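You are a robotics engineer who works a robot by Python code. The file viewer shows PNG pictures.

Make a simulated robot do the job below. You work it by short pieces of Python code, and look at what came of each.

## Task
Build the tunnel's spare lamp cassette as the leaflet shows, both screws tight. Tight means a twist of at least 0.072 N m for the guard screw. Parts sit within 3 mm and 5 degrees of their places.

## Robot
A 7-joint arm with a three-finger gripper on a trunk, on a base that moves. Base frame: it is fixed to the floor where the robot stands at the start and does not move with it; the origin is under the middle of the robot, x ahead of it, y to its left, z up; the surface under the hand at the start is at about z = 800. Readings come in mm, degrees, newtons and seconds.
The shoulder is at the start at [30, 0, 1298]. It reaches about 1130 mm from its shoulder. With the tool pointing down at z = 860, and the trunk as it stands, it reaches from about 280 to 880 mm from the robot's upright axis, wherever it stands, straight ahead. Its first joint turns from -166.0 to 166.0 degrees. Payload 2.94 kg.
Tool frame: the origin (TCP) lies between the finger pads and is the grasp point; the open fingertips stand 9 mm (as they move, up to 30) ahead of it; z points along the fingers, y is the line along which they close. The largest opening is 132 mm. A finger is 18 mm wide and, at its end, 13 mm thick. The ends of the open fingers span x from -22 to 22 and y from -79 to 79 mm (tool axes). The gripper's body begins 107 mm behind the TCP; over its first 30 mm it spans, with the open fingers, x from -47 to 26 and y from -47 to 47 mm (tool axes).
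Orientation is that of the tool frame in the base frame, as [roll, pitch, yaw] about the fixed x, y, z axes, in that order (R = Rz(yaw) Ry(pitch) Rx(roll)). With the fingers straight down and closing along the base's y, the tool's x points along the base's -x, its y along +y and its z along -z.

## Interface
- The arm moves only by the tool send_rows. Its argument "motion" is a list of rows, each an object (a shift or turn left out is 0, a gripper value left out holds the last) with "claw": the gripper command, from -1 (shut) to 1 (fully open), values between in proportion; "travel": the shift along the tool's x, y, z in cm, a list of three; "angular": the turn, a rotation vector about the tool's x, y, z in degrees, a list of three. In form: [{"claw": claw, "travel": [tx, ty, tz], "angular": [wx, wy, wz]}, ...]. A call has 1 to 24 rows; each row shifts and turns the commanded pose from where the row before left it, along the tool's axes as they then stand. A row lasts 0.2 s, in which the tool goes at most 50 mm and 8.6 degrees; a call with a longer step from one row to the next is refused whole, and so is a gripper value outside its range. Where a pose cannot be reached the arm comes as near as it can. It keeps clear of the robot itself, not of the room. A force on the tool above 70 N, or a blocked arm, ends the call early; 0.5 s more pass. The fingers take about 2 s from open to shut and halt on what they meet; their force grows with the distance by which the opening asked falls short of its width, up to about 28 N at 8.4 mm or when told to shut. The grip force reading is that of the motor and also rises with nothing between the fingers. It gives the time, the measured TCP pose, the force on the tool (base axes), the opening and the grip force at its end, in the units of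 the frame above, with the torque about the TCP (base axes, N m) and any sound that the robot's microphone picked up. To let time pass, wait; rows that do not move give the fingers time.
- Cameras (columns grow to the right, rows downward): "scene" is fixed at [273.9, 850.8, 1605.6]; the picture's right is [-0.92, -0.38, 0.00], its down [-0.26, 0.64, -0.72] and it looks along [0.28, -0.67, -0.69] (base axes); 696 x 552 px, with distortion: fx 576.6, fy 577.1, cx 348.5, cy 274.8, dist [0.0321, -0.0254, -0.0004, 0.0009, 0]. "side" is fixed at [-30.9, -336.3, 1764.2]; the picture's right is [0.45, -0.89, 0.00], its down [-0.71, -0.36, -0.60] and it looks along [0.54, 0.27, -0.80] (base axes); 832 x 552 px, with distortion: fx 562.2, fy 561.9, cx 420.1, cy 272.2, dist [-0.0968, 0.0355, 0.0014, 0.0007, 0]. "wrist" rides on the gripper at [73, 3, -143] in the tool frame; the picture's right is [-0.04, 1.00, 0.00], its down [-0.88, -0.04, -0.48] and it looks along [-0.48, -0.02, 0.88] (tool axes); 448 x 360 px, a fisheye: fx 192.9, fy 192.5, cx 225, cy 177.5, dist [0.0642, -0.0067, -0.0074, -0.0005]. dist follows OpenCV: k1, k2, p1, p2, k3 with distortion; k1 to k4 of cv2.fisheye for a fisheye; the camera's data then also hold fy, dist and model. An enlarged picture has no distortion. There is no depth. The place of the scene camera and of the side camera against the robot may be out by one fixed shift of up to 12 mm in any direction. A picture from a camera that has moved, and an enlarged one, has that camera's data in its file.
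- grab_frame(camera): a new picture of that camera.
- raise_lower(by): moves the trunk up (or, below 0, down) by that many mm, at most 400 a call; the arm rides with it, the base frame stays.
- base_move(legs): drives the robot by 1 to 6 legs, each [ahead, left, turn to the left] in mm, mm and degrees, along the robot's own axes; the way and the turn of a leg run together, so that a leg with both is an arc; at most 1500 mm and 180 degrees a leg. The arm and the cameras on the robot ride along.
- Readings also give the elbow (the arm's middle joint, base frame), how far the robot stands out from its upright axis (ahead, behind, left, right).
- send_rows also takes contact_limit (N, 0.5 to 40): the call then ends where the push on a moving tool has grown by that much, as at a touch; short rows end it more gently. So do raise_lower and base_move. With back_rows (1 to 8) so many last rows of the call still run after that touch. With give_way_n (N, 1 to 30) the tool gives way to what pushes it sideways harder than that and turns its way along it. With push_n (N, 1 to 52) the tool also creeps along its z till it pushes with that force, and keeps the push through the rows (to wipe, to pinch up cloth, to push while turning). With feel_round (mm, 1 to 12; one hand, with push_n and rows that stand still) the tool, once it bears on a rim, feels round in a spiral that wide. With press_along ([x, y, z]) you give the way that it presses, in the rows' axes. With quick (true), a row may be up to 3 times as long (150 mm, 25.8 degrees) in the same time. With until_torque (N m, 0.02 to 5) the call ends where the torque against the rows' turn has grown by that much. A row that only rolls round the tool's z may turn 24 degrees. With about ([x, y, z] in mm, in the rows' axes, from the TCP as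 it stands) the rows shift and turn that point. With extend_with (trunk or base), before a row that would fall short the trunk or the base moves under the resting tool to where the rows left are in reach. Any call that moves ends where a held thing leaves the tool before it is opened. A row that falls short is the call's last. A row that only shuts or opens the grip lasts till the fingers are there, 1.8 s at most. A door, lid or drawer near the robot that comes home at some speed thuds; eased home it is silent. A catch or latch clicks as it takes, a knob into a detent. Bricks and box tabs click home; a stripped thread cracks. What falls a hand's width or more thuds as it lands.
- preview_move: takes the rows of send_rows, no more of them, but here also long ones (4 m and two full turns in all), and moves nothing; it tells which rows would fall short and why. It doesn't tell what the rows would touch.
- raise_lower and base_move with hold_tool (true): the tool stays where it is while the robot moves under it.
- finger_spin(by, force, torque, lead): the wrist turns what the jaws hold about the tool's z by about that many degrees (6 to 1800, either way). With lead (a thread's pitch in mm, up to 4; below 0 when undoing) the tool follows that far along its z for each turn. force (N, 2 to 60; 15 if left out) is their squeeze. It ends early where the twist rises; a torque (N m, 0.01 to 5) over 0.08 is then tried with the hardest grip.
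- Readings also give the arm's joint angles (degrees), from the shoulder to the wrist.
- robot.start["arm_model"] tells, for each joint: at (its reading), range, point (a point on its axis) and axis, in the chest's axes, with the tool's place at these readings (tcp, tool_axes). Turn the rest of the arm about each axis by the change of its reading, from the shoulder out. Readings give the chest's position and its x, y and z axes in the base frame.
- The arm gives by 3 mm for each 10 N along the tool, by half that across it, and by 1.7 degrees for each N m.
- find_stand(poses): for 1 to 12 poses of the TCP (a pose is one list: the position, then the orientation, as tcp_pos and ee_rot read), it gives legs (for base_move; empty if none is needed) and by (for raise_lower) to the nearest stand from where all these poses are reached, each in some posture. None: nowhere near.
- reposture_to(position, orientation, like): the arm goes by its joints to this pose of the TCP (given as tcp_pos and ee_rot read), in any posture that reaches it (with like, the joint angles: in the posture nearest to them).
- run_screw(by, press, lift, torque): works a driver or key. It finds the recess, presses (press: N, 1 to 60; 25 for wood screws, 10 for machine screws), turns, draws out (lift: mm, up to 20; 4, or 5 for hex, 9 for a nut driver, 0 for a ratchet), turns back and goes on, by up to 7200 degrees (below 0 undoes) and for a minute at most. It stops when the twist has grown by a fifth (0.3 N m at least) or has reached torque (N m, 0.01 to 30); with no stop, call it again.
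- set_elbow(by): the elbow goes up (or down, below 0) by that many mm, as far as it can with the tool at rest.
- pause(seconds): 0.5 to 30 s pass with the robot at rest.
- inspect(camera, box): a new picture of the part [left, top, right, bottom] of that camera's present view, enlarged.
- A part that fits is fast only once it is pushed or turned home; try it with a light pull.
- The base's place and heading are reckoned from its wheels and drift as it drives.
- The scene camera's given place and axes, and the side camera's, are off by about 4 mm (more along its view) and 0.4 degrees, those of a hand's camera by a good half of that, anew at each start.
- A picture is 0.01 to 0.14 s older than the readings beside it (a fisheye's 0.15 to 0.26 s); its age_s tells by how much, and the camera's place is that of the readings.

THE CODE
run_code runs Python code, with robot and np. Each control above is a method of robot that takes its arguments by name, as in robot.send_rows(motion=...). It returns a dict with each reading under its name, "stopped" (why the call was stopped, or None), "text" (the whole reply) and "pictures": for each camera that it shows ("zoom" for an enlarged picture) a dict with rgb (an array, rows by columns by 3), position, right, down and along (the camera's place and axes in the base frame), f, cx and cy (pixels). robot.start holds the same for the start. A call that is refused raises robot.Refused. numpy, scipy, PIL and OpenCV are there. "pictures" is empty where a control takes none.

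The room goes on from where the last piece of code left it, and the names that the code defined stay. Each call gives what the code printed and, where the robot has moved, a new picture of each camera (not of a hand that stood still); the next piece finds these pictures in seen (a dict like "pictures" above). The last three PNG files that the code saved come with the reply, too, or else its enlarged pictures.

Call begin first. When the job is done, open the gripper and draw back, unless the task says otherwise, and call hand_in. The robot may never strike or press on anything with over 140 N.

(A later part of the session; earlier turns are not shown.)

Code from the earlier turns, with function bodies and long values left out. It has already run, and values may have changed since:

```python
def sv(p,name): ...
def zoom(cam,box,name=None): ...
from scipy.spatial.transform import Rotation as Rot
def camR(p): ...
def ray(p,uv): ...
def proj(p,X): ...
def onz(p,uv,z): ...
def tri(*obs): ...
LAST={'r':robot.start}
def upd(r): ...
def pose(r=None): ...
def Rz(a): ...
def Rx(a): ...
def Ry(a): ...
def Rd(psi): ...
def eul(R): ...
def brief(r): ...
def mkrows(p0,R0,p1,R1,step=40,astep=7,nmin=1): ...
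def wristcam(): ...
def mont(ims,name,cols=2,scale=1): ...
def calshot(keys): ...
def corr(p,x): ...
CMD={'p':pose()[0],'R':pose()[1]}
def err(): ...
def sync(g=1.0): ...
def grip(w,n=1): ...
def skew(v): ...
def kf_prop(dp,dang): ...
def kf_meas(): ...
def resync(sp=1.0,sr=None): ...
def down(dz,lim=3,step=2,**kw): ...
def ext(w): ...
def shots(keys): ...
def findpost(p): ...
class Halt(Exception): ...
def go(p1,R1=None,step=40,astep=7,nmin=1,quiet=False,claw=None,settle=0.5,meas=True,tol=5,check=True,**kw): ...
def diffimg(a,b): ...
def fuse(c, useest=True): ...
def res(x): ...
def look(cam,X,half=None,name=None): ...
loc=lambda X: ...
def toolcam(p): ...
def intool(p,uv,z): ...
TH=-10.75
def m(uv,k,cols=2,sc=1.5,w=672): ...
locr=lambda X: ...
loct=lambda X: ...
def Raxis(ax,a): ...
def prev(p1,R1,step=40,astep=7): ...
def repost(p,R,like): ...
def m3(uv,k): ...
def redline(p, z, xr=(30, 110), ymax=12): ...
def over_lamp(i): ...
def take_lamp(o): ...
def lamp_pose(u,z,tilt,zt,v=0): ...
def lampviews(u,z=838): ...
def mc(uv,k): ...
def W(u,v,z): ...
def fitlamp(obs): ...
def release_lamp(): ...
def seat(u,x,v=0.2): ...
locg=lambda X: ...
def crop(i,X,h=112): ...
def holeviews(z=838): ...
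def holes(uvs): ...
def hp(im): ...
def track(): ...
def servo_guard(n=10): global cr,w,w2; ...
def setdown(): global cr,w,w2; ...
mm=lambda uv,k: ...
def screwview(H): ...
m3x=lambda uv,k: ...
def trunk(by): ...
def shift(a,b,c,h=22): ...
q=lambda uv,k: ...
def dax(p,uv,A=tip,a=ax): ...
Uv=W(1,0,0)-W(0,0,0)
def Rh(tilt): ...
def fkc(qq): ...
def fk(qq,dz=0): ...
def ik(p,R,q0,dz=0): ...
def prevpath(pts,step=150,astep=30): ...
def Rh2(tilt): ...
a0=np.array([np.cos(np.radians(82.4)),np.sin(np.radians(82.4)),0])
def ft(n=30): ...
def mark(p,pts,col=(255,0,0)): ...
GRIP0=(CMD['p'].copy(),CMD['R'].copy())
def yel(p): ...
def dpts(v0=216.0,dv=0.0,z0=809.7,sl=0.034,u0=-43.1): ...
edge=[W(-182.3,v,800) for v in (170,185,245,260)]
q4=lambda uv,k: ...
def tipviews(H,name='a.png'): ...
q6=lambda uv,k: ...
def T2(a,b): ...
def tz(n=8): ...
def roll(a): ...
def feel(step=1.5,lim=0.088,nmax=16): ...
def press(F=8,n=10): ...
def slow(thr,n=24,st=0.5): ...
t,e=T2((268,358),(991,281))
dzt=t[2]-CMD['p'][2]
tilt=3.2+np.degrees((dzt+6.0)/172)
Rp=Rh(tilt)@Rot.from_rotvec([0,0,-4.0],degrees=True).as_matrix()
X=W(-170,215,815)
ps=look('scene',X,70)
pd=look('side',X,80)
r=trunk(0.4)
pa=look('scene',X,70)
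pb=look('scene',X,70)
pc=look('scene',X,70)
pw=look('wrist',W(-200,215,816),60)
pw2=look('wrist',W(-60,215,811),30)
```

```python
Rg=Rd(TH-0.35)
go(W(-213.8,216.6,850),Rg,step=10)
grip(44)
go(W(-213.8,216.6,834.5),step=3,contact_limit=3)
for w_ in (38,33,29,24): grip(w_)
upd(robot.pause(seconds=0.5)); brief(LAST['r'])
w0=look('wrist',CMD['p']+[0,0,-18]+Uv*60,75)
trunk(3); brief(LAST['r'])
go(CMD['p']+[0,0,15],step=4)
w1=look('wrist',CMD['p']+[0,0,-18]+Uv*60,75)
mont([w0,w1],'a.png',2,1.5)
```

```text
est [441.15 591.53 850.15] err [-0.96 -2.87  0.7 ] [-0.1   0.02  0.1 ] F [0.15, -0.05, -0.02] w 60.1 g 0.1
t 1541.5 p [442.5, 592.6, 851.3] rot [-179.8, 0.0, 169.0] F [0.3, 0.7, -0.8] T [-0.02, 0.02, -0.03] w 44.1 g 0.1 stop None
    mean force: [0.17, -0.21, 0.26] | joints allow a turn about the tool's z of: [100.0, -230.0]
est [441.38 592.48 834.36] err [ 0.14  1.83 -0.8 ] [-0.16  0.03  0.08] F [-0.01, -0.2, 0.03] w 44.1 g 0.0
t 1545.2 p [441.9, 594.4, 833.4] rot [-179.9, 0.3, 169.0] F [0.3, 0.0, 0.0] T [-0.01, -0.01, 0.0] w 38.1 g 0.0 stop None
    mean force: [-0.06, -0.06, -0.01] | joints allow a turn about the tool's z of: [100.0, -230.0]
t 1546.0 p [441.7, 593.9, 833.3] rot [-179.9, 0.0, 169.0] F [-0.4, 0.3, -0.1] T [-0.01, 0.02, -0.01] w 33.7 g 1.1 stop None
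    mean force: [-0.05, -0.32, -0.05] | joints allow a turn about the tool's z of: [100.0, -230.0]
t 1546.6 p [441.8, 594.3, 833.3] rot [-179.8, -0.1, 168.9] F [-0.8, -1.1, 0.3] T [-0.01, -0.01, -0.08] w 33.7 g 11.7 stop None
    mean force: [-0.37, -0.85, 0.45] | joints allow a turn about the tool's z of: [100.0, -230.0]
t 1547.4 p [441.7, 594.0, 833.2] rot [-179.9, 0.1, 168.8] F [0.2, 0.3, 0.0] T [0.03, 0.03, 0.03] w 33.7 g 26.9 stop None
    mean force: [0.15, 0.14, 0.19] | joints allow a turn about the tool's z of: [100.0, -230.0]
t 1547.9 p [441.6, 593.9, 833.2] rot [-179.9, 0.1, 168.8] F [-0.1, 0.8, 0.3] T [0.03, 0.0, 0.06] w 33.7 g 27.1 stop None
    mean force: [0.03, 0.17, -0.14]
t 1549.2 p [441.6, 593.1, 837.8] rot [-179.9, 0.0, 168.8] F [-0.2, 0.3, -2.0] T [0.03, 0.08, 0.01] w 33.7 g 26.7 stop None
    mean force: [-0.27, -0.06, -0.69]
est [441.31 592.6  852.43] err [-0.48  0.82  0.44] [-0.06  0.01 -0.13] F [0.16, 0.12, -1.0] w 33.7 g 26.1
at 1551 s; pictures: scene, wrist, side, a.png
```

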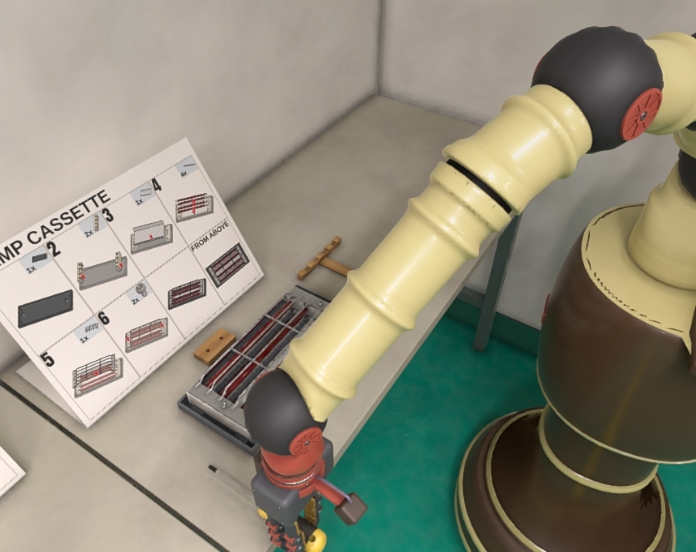

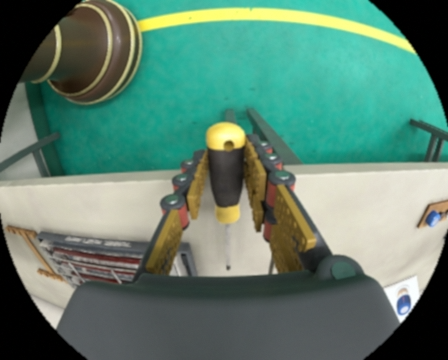

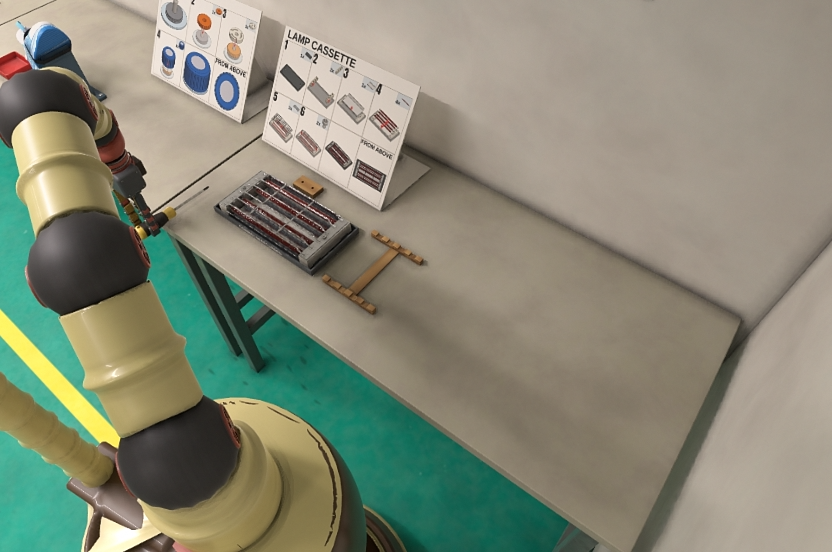

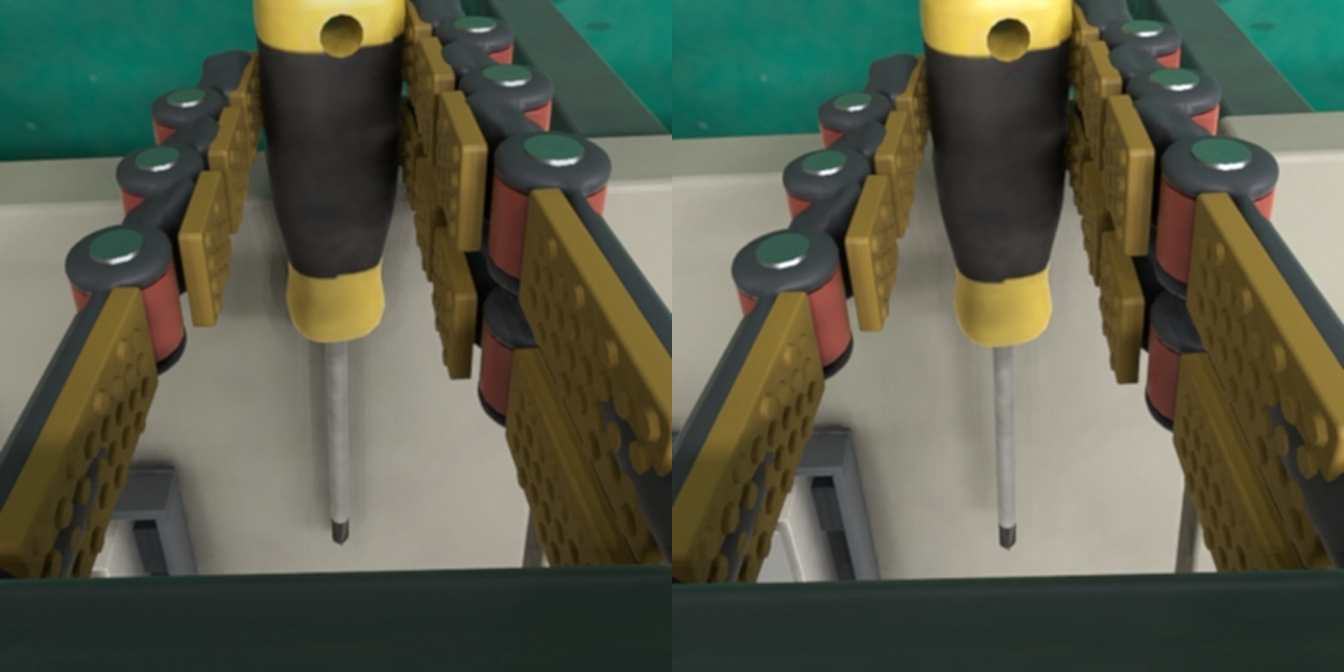

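```python
go([CMD['p'][0],CMD['p'][1],925],step=12)
Rb=GRIP0[1]@Rot.from_rotvec([0,0,-1.0],degrees=True).as_matrix()@Rot.from_rotvec([0,1.2,0],degrees=True).as_matrix()
pb_=GRIP0[0]+a0*0.4
go([pb_[0],pb_[1],925],Rb,step=20,astep=5)
go([pb_[0],pb_[1],848],step=12)
go([pb_[0],pb_[1],839.5],step=2,contact_limit=3)
for i in range(9):
    r=trunk(-0.8); print(CMD['p'][2].round(1),r['mean force'],r['wrist_torque'])
    if r['mean force'][2]>0.2: break
X=np.array([505,480,815.])
ps=look('scene',X,70); pd=look('side',X,80)
mont([ps,pd],'a.png',2,1)
```

```text
est [441.13 592.74 924.91] err [-1.11  0.9  -0.6 ] [-0.05  0.   -0.11] F [0.31, 0.16, -1.14] w 33.7 g 26.6
est [510.72 548.93 925.07] err [-0.59  1.91  0.2 ] [ 0.07 -0.17  0.06] F [-0.28, 0.23, -0.62] w 33.7 g 26.3
est [510.9  548.39 847.84] err [-0.09 -0.09 -0.7 ] [ 0.05 -0.24  0.24] F [0.04, -0.24, -0.76] w 33.7 g 27.2
est [510.75 548.52 839.39] err [-0.79  0.61 -0.6 ] [ 0.04 -0.21  0.1 ] F [-0.24, 0.21, -0.81] w 33.7 g 26.7
838.6 [-0.16, -0.07, -0.97] [0.06, -0.04, 0.05]
837.8 [-0.11, 0.5, -0.84] [0.02, -0.06, 0.0]
837.0 [-0.36, -0.01, -0.85] [0.04, 0.01, 0.01]
836.2 [0.67, -0.06, -0.68] [0.06, 0.0, 0.0]
835.4 [-0.4, 0.41, -0.67] [0.03, 0.02, 0.01]
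834.6 [-0.72, -0.02, 2.73] [-0.03, 0.04, -0.01]
at 1569 s; pictures: scene, wrist, side, a.png
```

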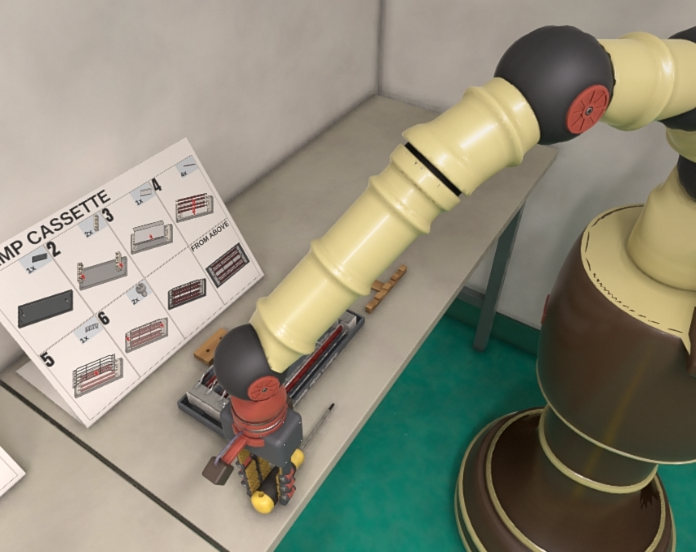

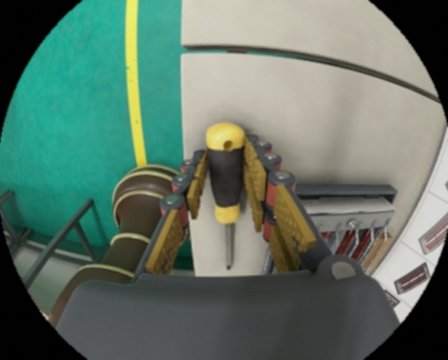

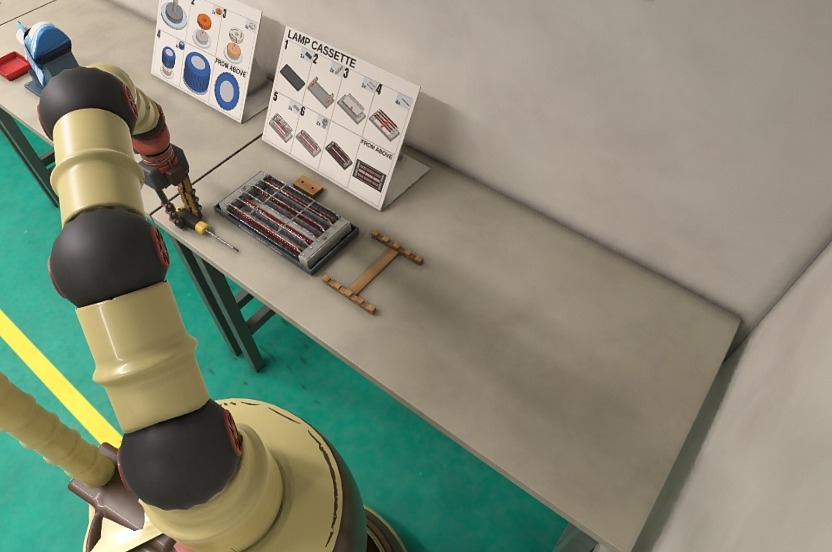

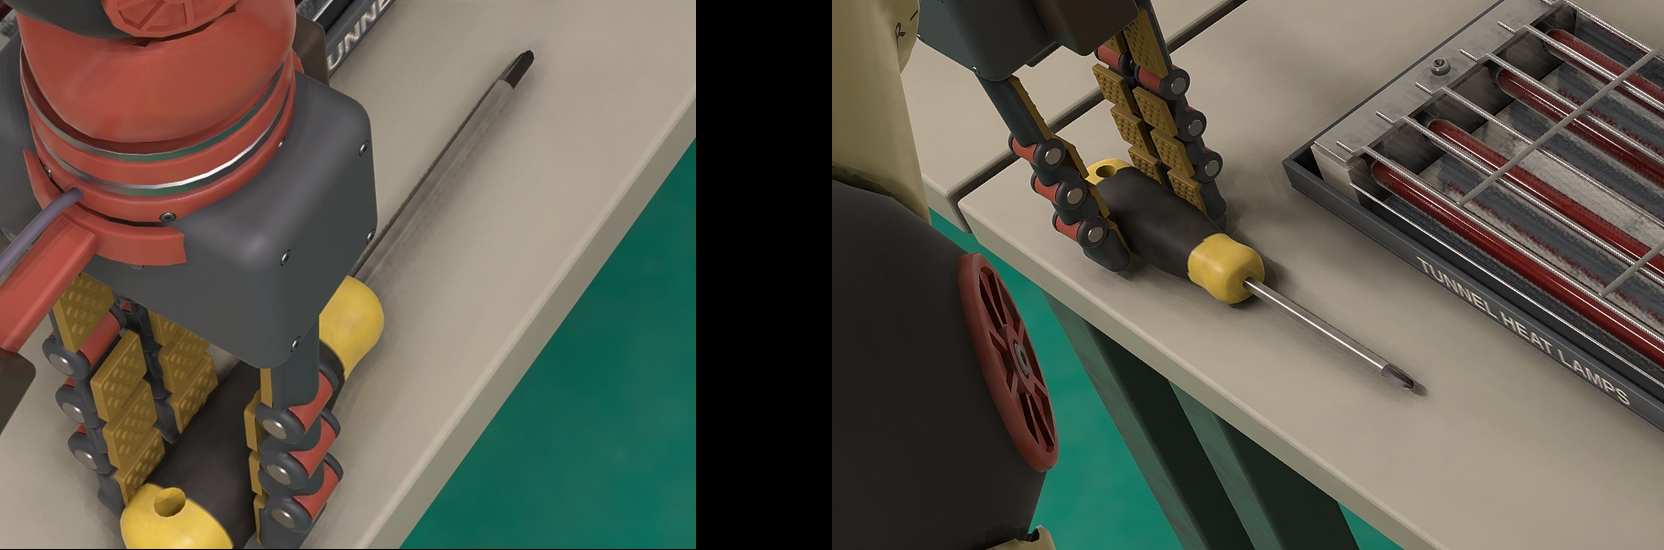

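```python
trunk(0.4)
for w_ in (29,32.5,36.5): grip(w_)
upd(robot.pause(seconds=1.5)); grip(48); upd(robot.pause(seconds=1.5))
go(CMD['p']+[0,0,35],step=5); go(CMD['p']+[0,0,90],step=20)
grip(132)
go(W(-60,100,1000),Rd(TH-30),quiet=True); go(W(20,0,960),Rd(TH),quiet=True)
go(W(73,0,930),Rd(TH),quiet=True)
pw=look('wrist',W(0,0,835),130)
pl=look('wrist',W(0,95,835),62); pr=look('wrist',W(0,-95,835),62)
mont([pl,pr],'b.png',2,1.8)
ps=look('scene',W(0,0,830),110); pd=look('side',W(0,0,830),100)
mont([ps,pd],'a.png',2,1)
mont([pw],'c.png',1,2)
```

```text
t 1570.4 p [509.3, 548.7, 836.7] rot [-179.9, -0.9, 83.3] F [-1.2, 1.2, 2.1] T [0.04, 0.05, -0.04] w 33.7 g 11.8 stop None
    mean force: [-0.94, 0.29, 2.9] | joints allow a turn about the tool's z of: [20.0, -310.0]
t 1571.4 p [511.0, 548.1, 834.7] rot [180.0, -0.9, 83.2] F [1.1, 0.6, 0.3] T [-0.01, -0.01, 0.01] w 33.7 g 0.8 stop None
    mean force: [-0.31, 0.26, 0.43] | joints allow a turn about the tool's z of: [20.0, -310.0]
t 1572.1 p [511.3, 549.5, 833.8] rot [179.6, -1.0, 83.2] F [0.1, -0.6, 0.4] T [0.0, 0.01, 0.01] w 36.5 g 0.2 stop None
    mean force: [-0.12, -0.48, -0.11] | joints allow a turn about the tool's z of: [20.0, -310.0]
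t 1574.3 p [509.4, 548.2, 833.2] rot [179.7, -1.0, 83.1] F [-0.4, 0.4, -0.2] T [0.0, -0.03, 0.01] w 48.2 g 0.0 stop None
    mean force: [-0.06, 0.03, -0.09] | joints allow a turn about the tool's z of: [20.0, -310.0]
est [510.55 548.52 869.91] err [-1.15  0.08 -0.49] [-0.15 -0.06 -0.21] F [0.13, -0.01, -0.08] w 48.2 g 0.0
est [510.49 548.76 960.07] err [-0.35  1.18  0.89] [-0.12  0.04 -0.08] F [0.18, -0.4, 0.16] w 48.2 g 0.1
t 1582.0 p [510.6, 549.0, 959.0] rot [-179.8, -1.1, 83.2] F [-0.4, -0.1, -0.4] T [0.03, 0.01, 0.01] w 132.1 g 0.1 stop None
    mean force: [-0.3, -0.19, 0.13] | joints allow a turn about the tool's z of: [20.0, -310.0]
at 1588 s; pictures: scene, wrist, side, b.png, a.png, c.png
```

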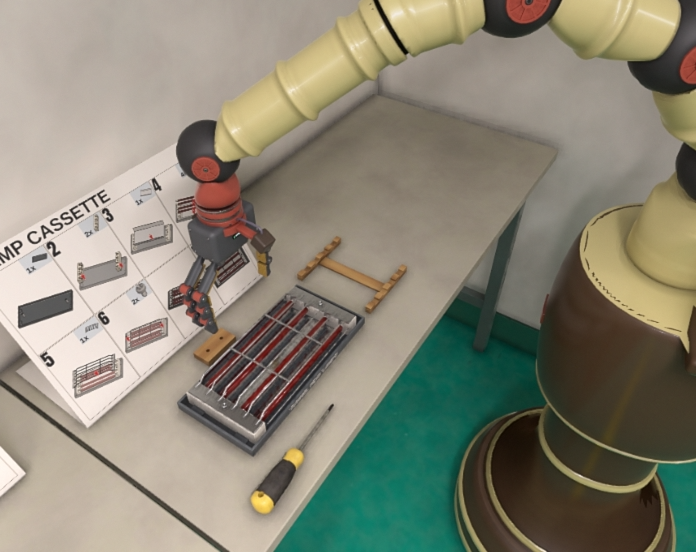

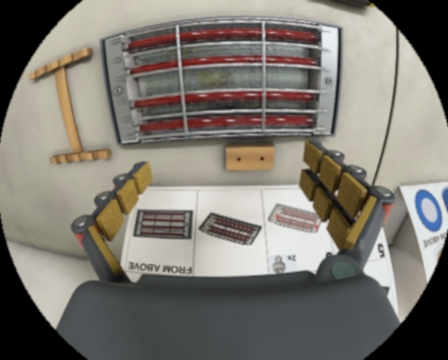

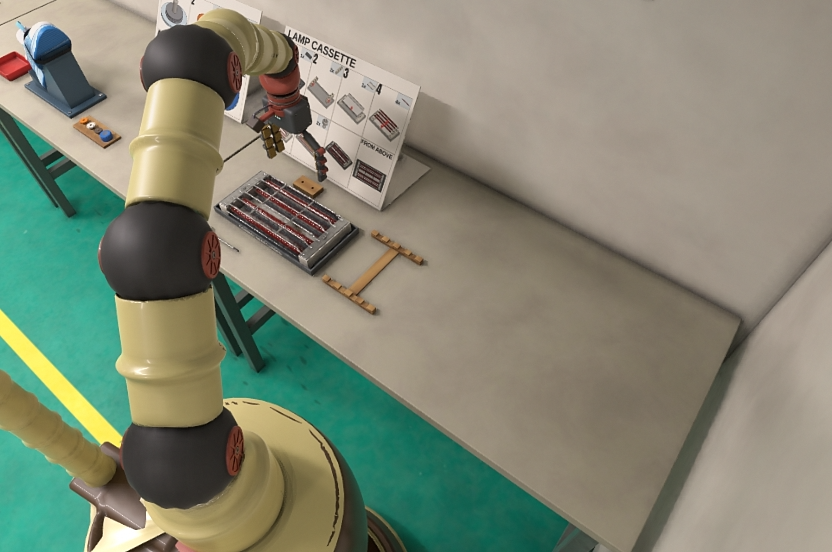

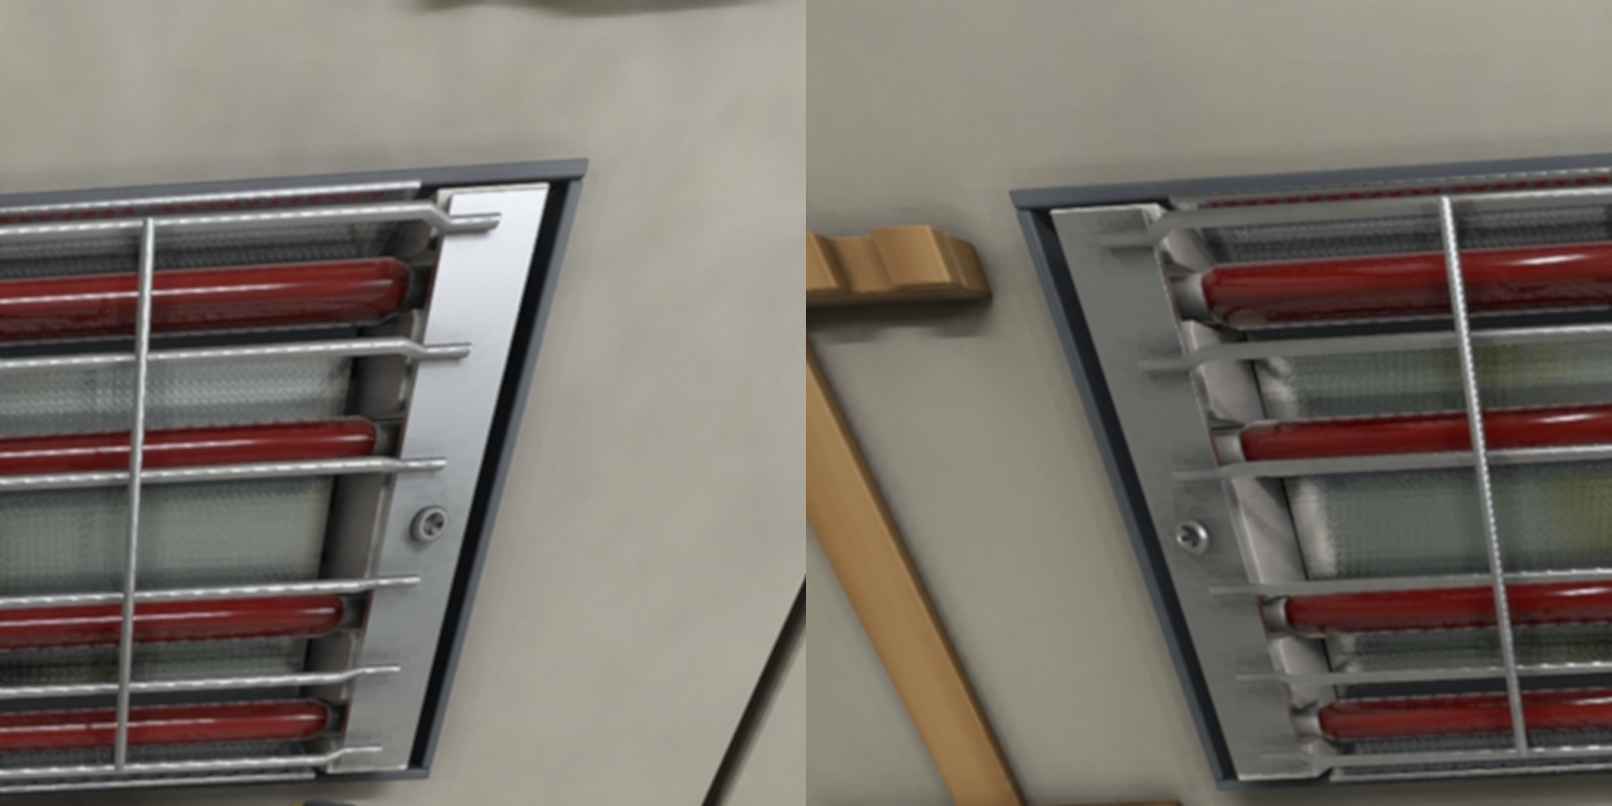

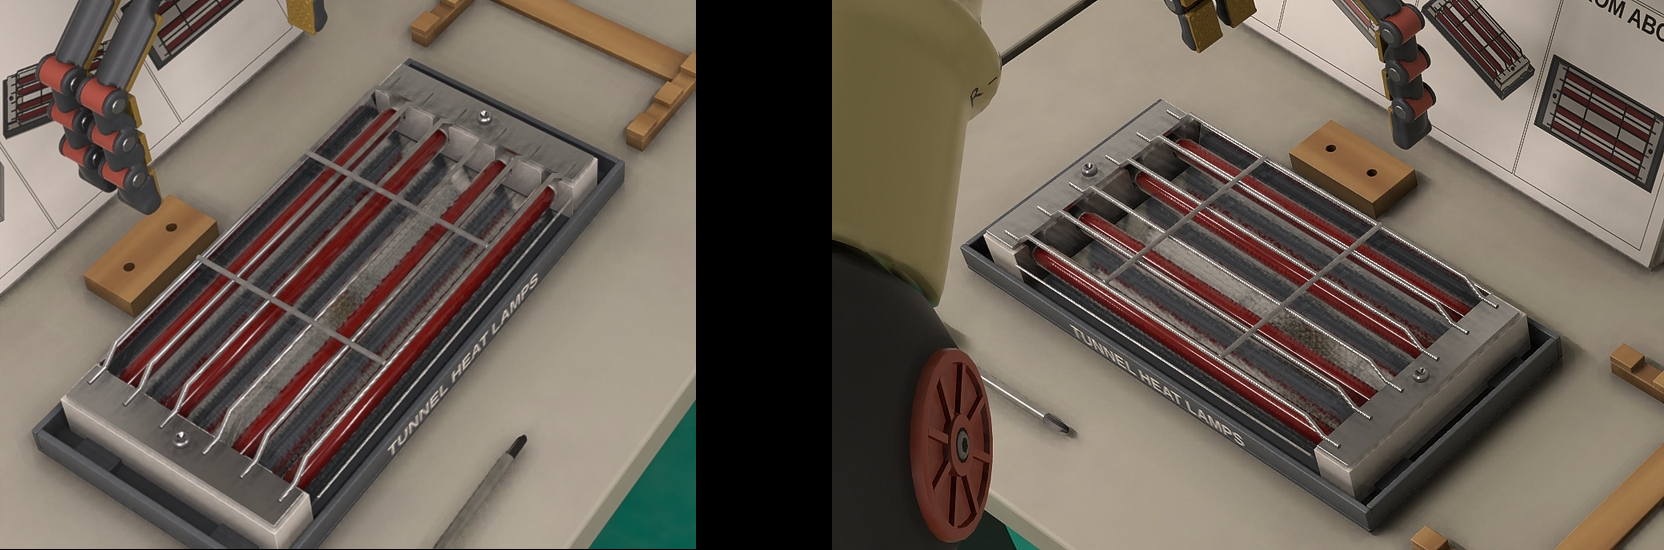

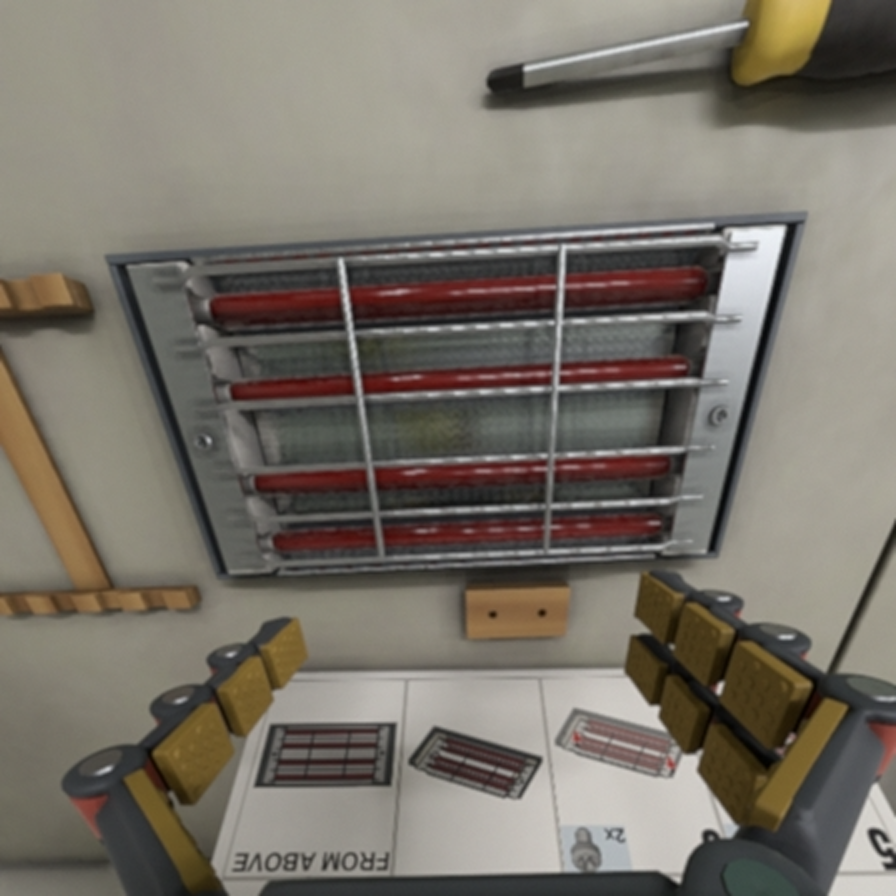

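```python
go(W(20,0,1020),quiet=True)
go(np.array([480,-150,1030.]),Rd(0),quiet=True)
upd(robot.pause(seconds=2))
s1=robot.grab_frame(camera='scene')['pictures']['scene']; s2=robot.grab_frame(camera='side')['pictures']['side']
mont([robot.start['pictures']['scene'],s1,robot.start['pictures']['side'],s2],'a.png',2,1)
v=[crop(look(c,X_,h),X_,56) for X_ in (np.array([489.5,379.,807]),np.array([516.2,567.5,833.1])) for c,h in (('scene',58),('side',69))]
mont([mark(v[0],[[489.5,379.,807]]),mark(v[1],[[489.5,379.,807]]),mark(v[2],[[516.2,567.5,833.1]]),mark(v[3],[[516.2,567.5,833.1]])],'b.png',4,3)
pl=look('scene',W(230,30,950),135); mont([pl],'c.png',1,1.5)
brief(LAST['r'])
```

```text
t 1594.9 p [478.6, -152.5, 1030.9] rot [-180.0, 0.0, 179.8] F [-0.4, 0.0, 0.2] T [0.01, -0.01, -0.01] w 132.1 g 0.0 stop None
    mean force: [-0.09, -0.08, -0.07]
at 1595 s; pictures: scene, wrist, side, a.png, b.png, c.png
```

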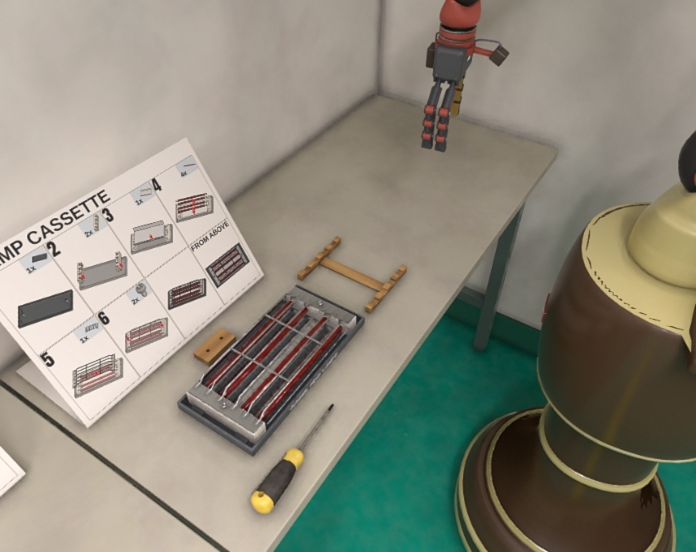

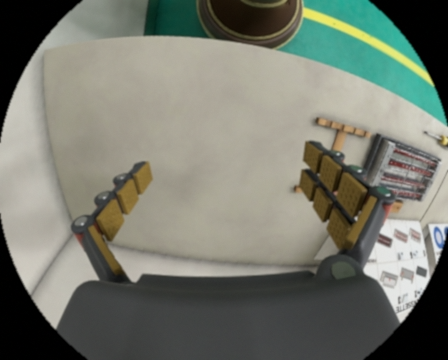

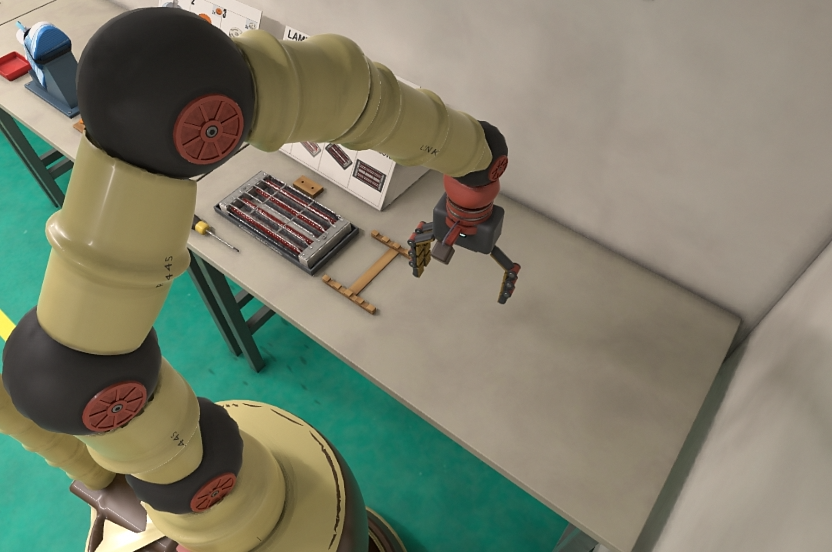

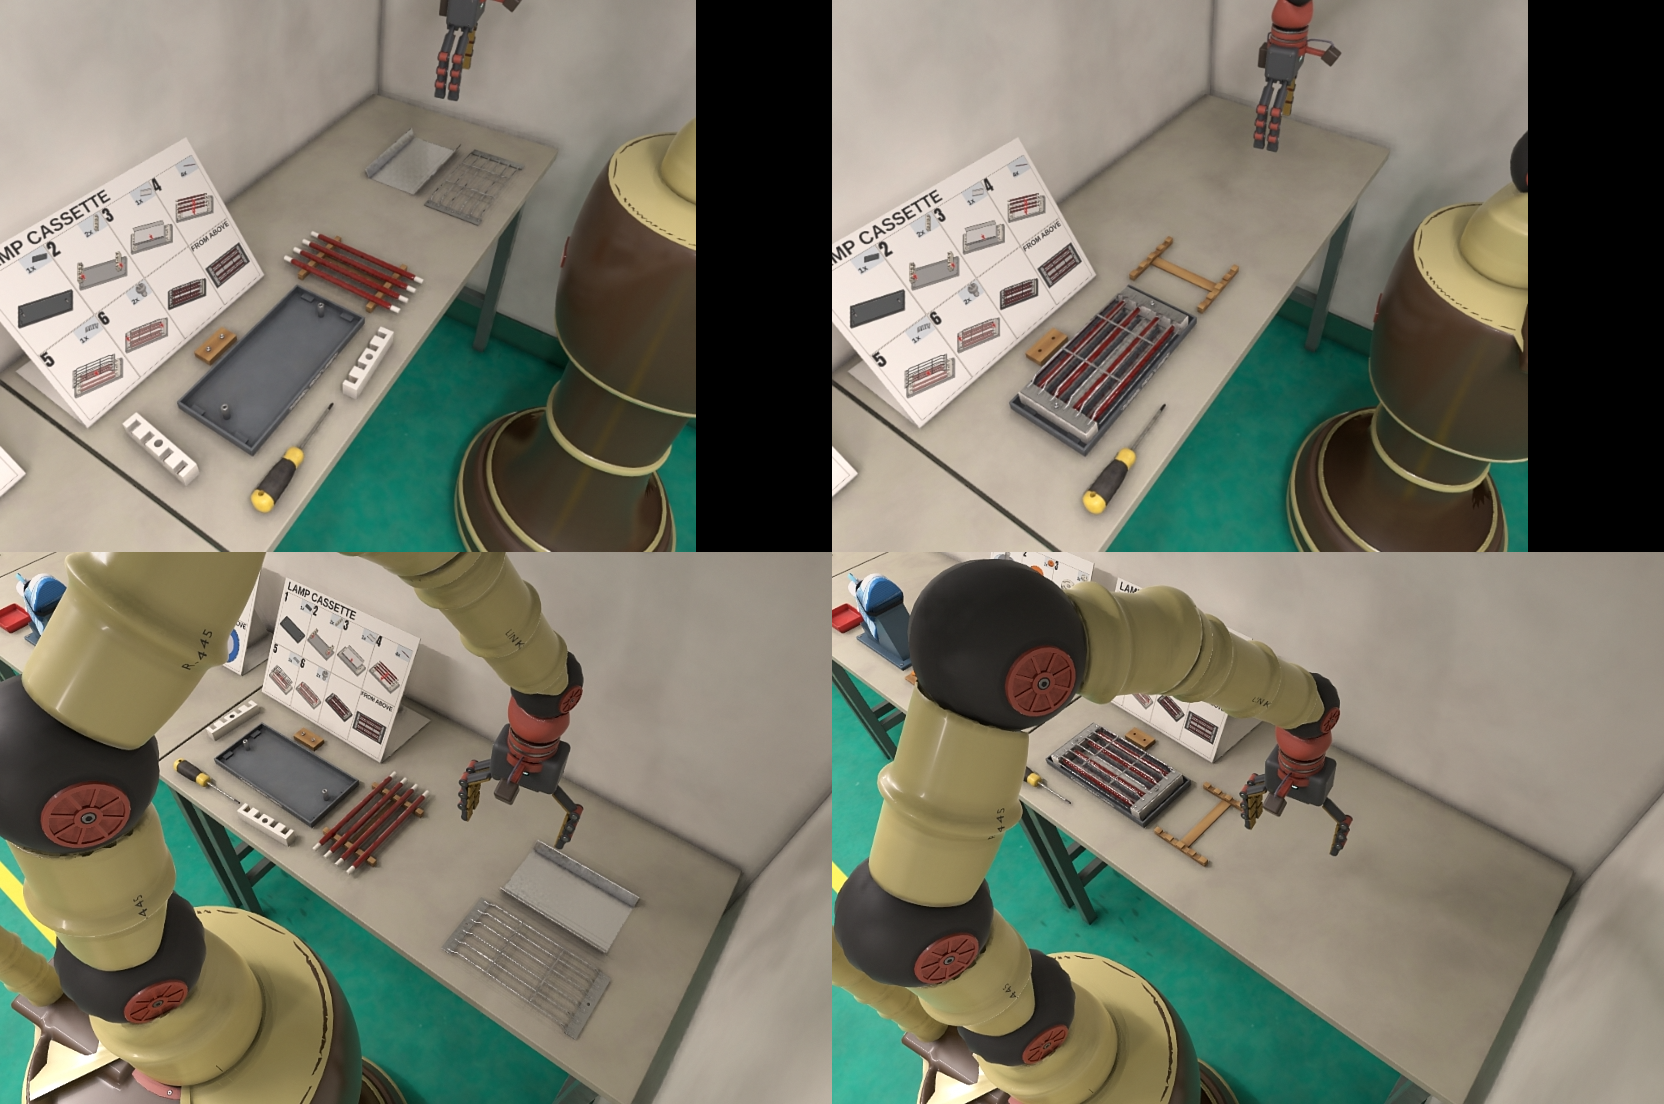

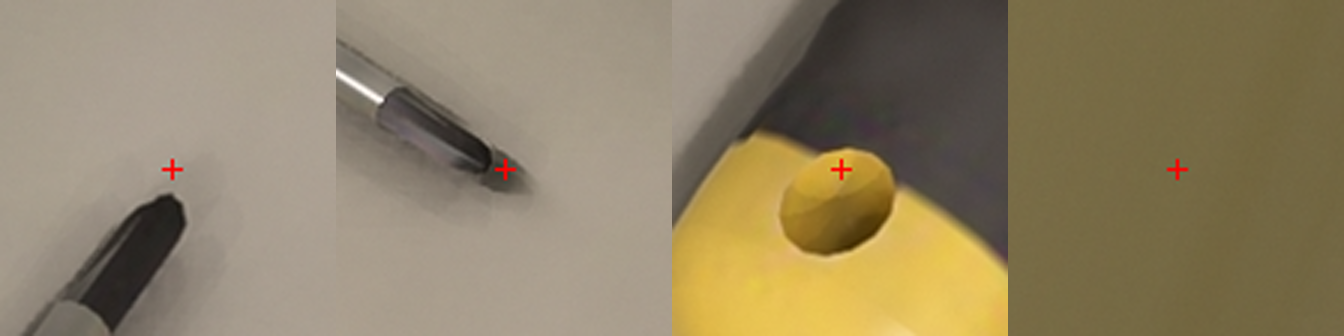

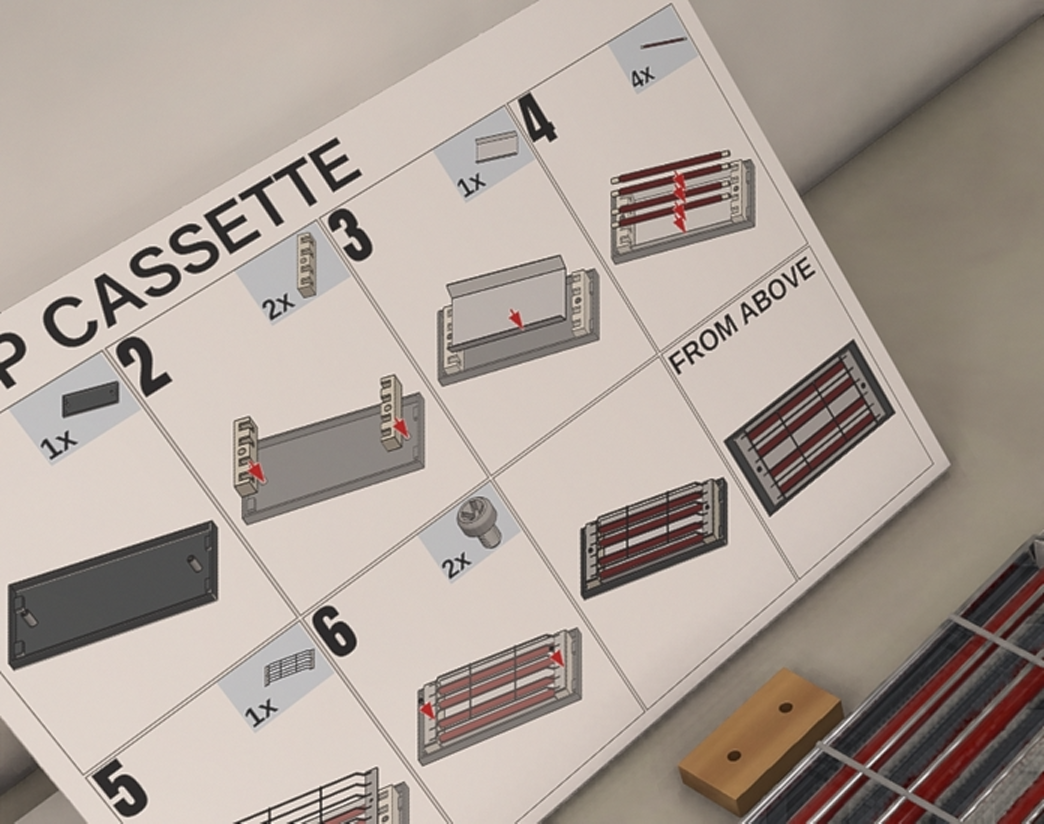

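Request:
hand_in()

```text
Handed in.
```

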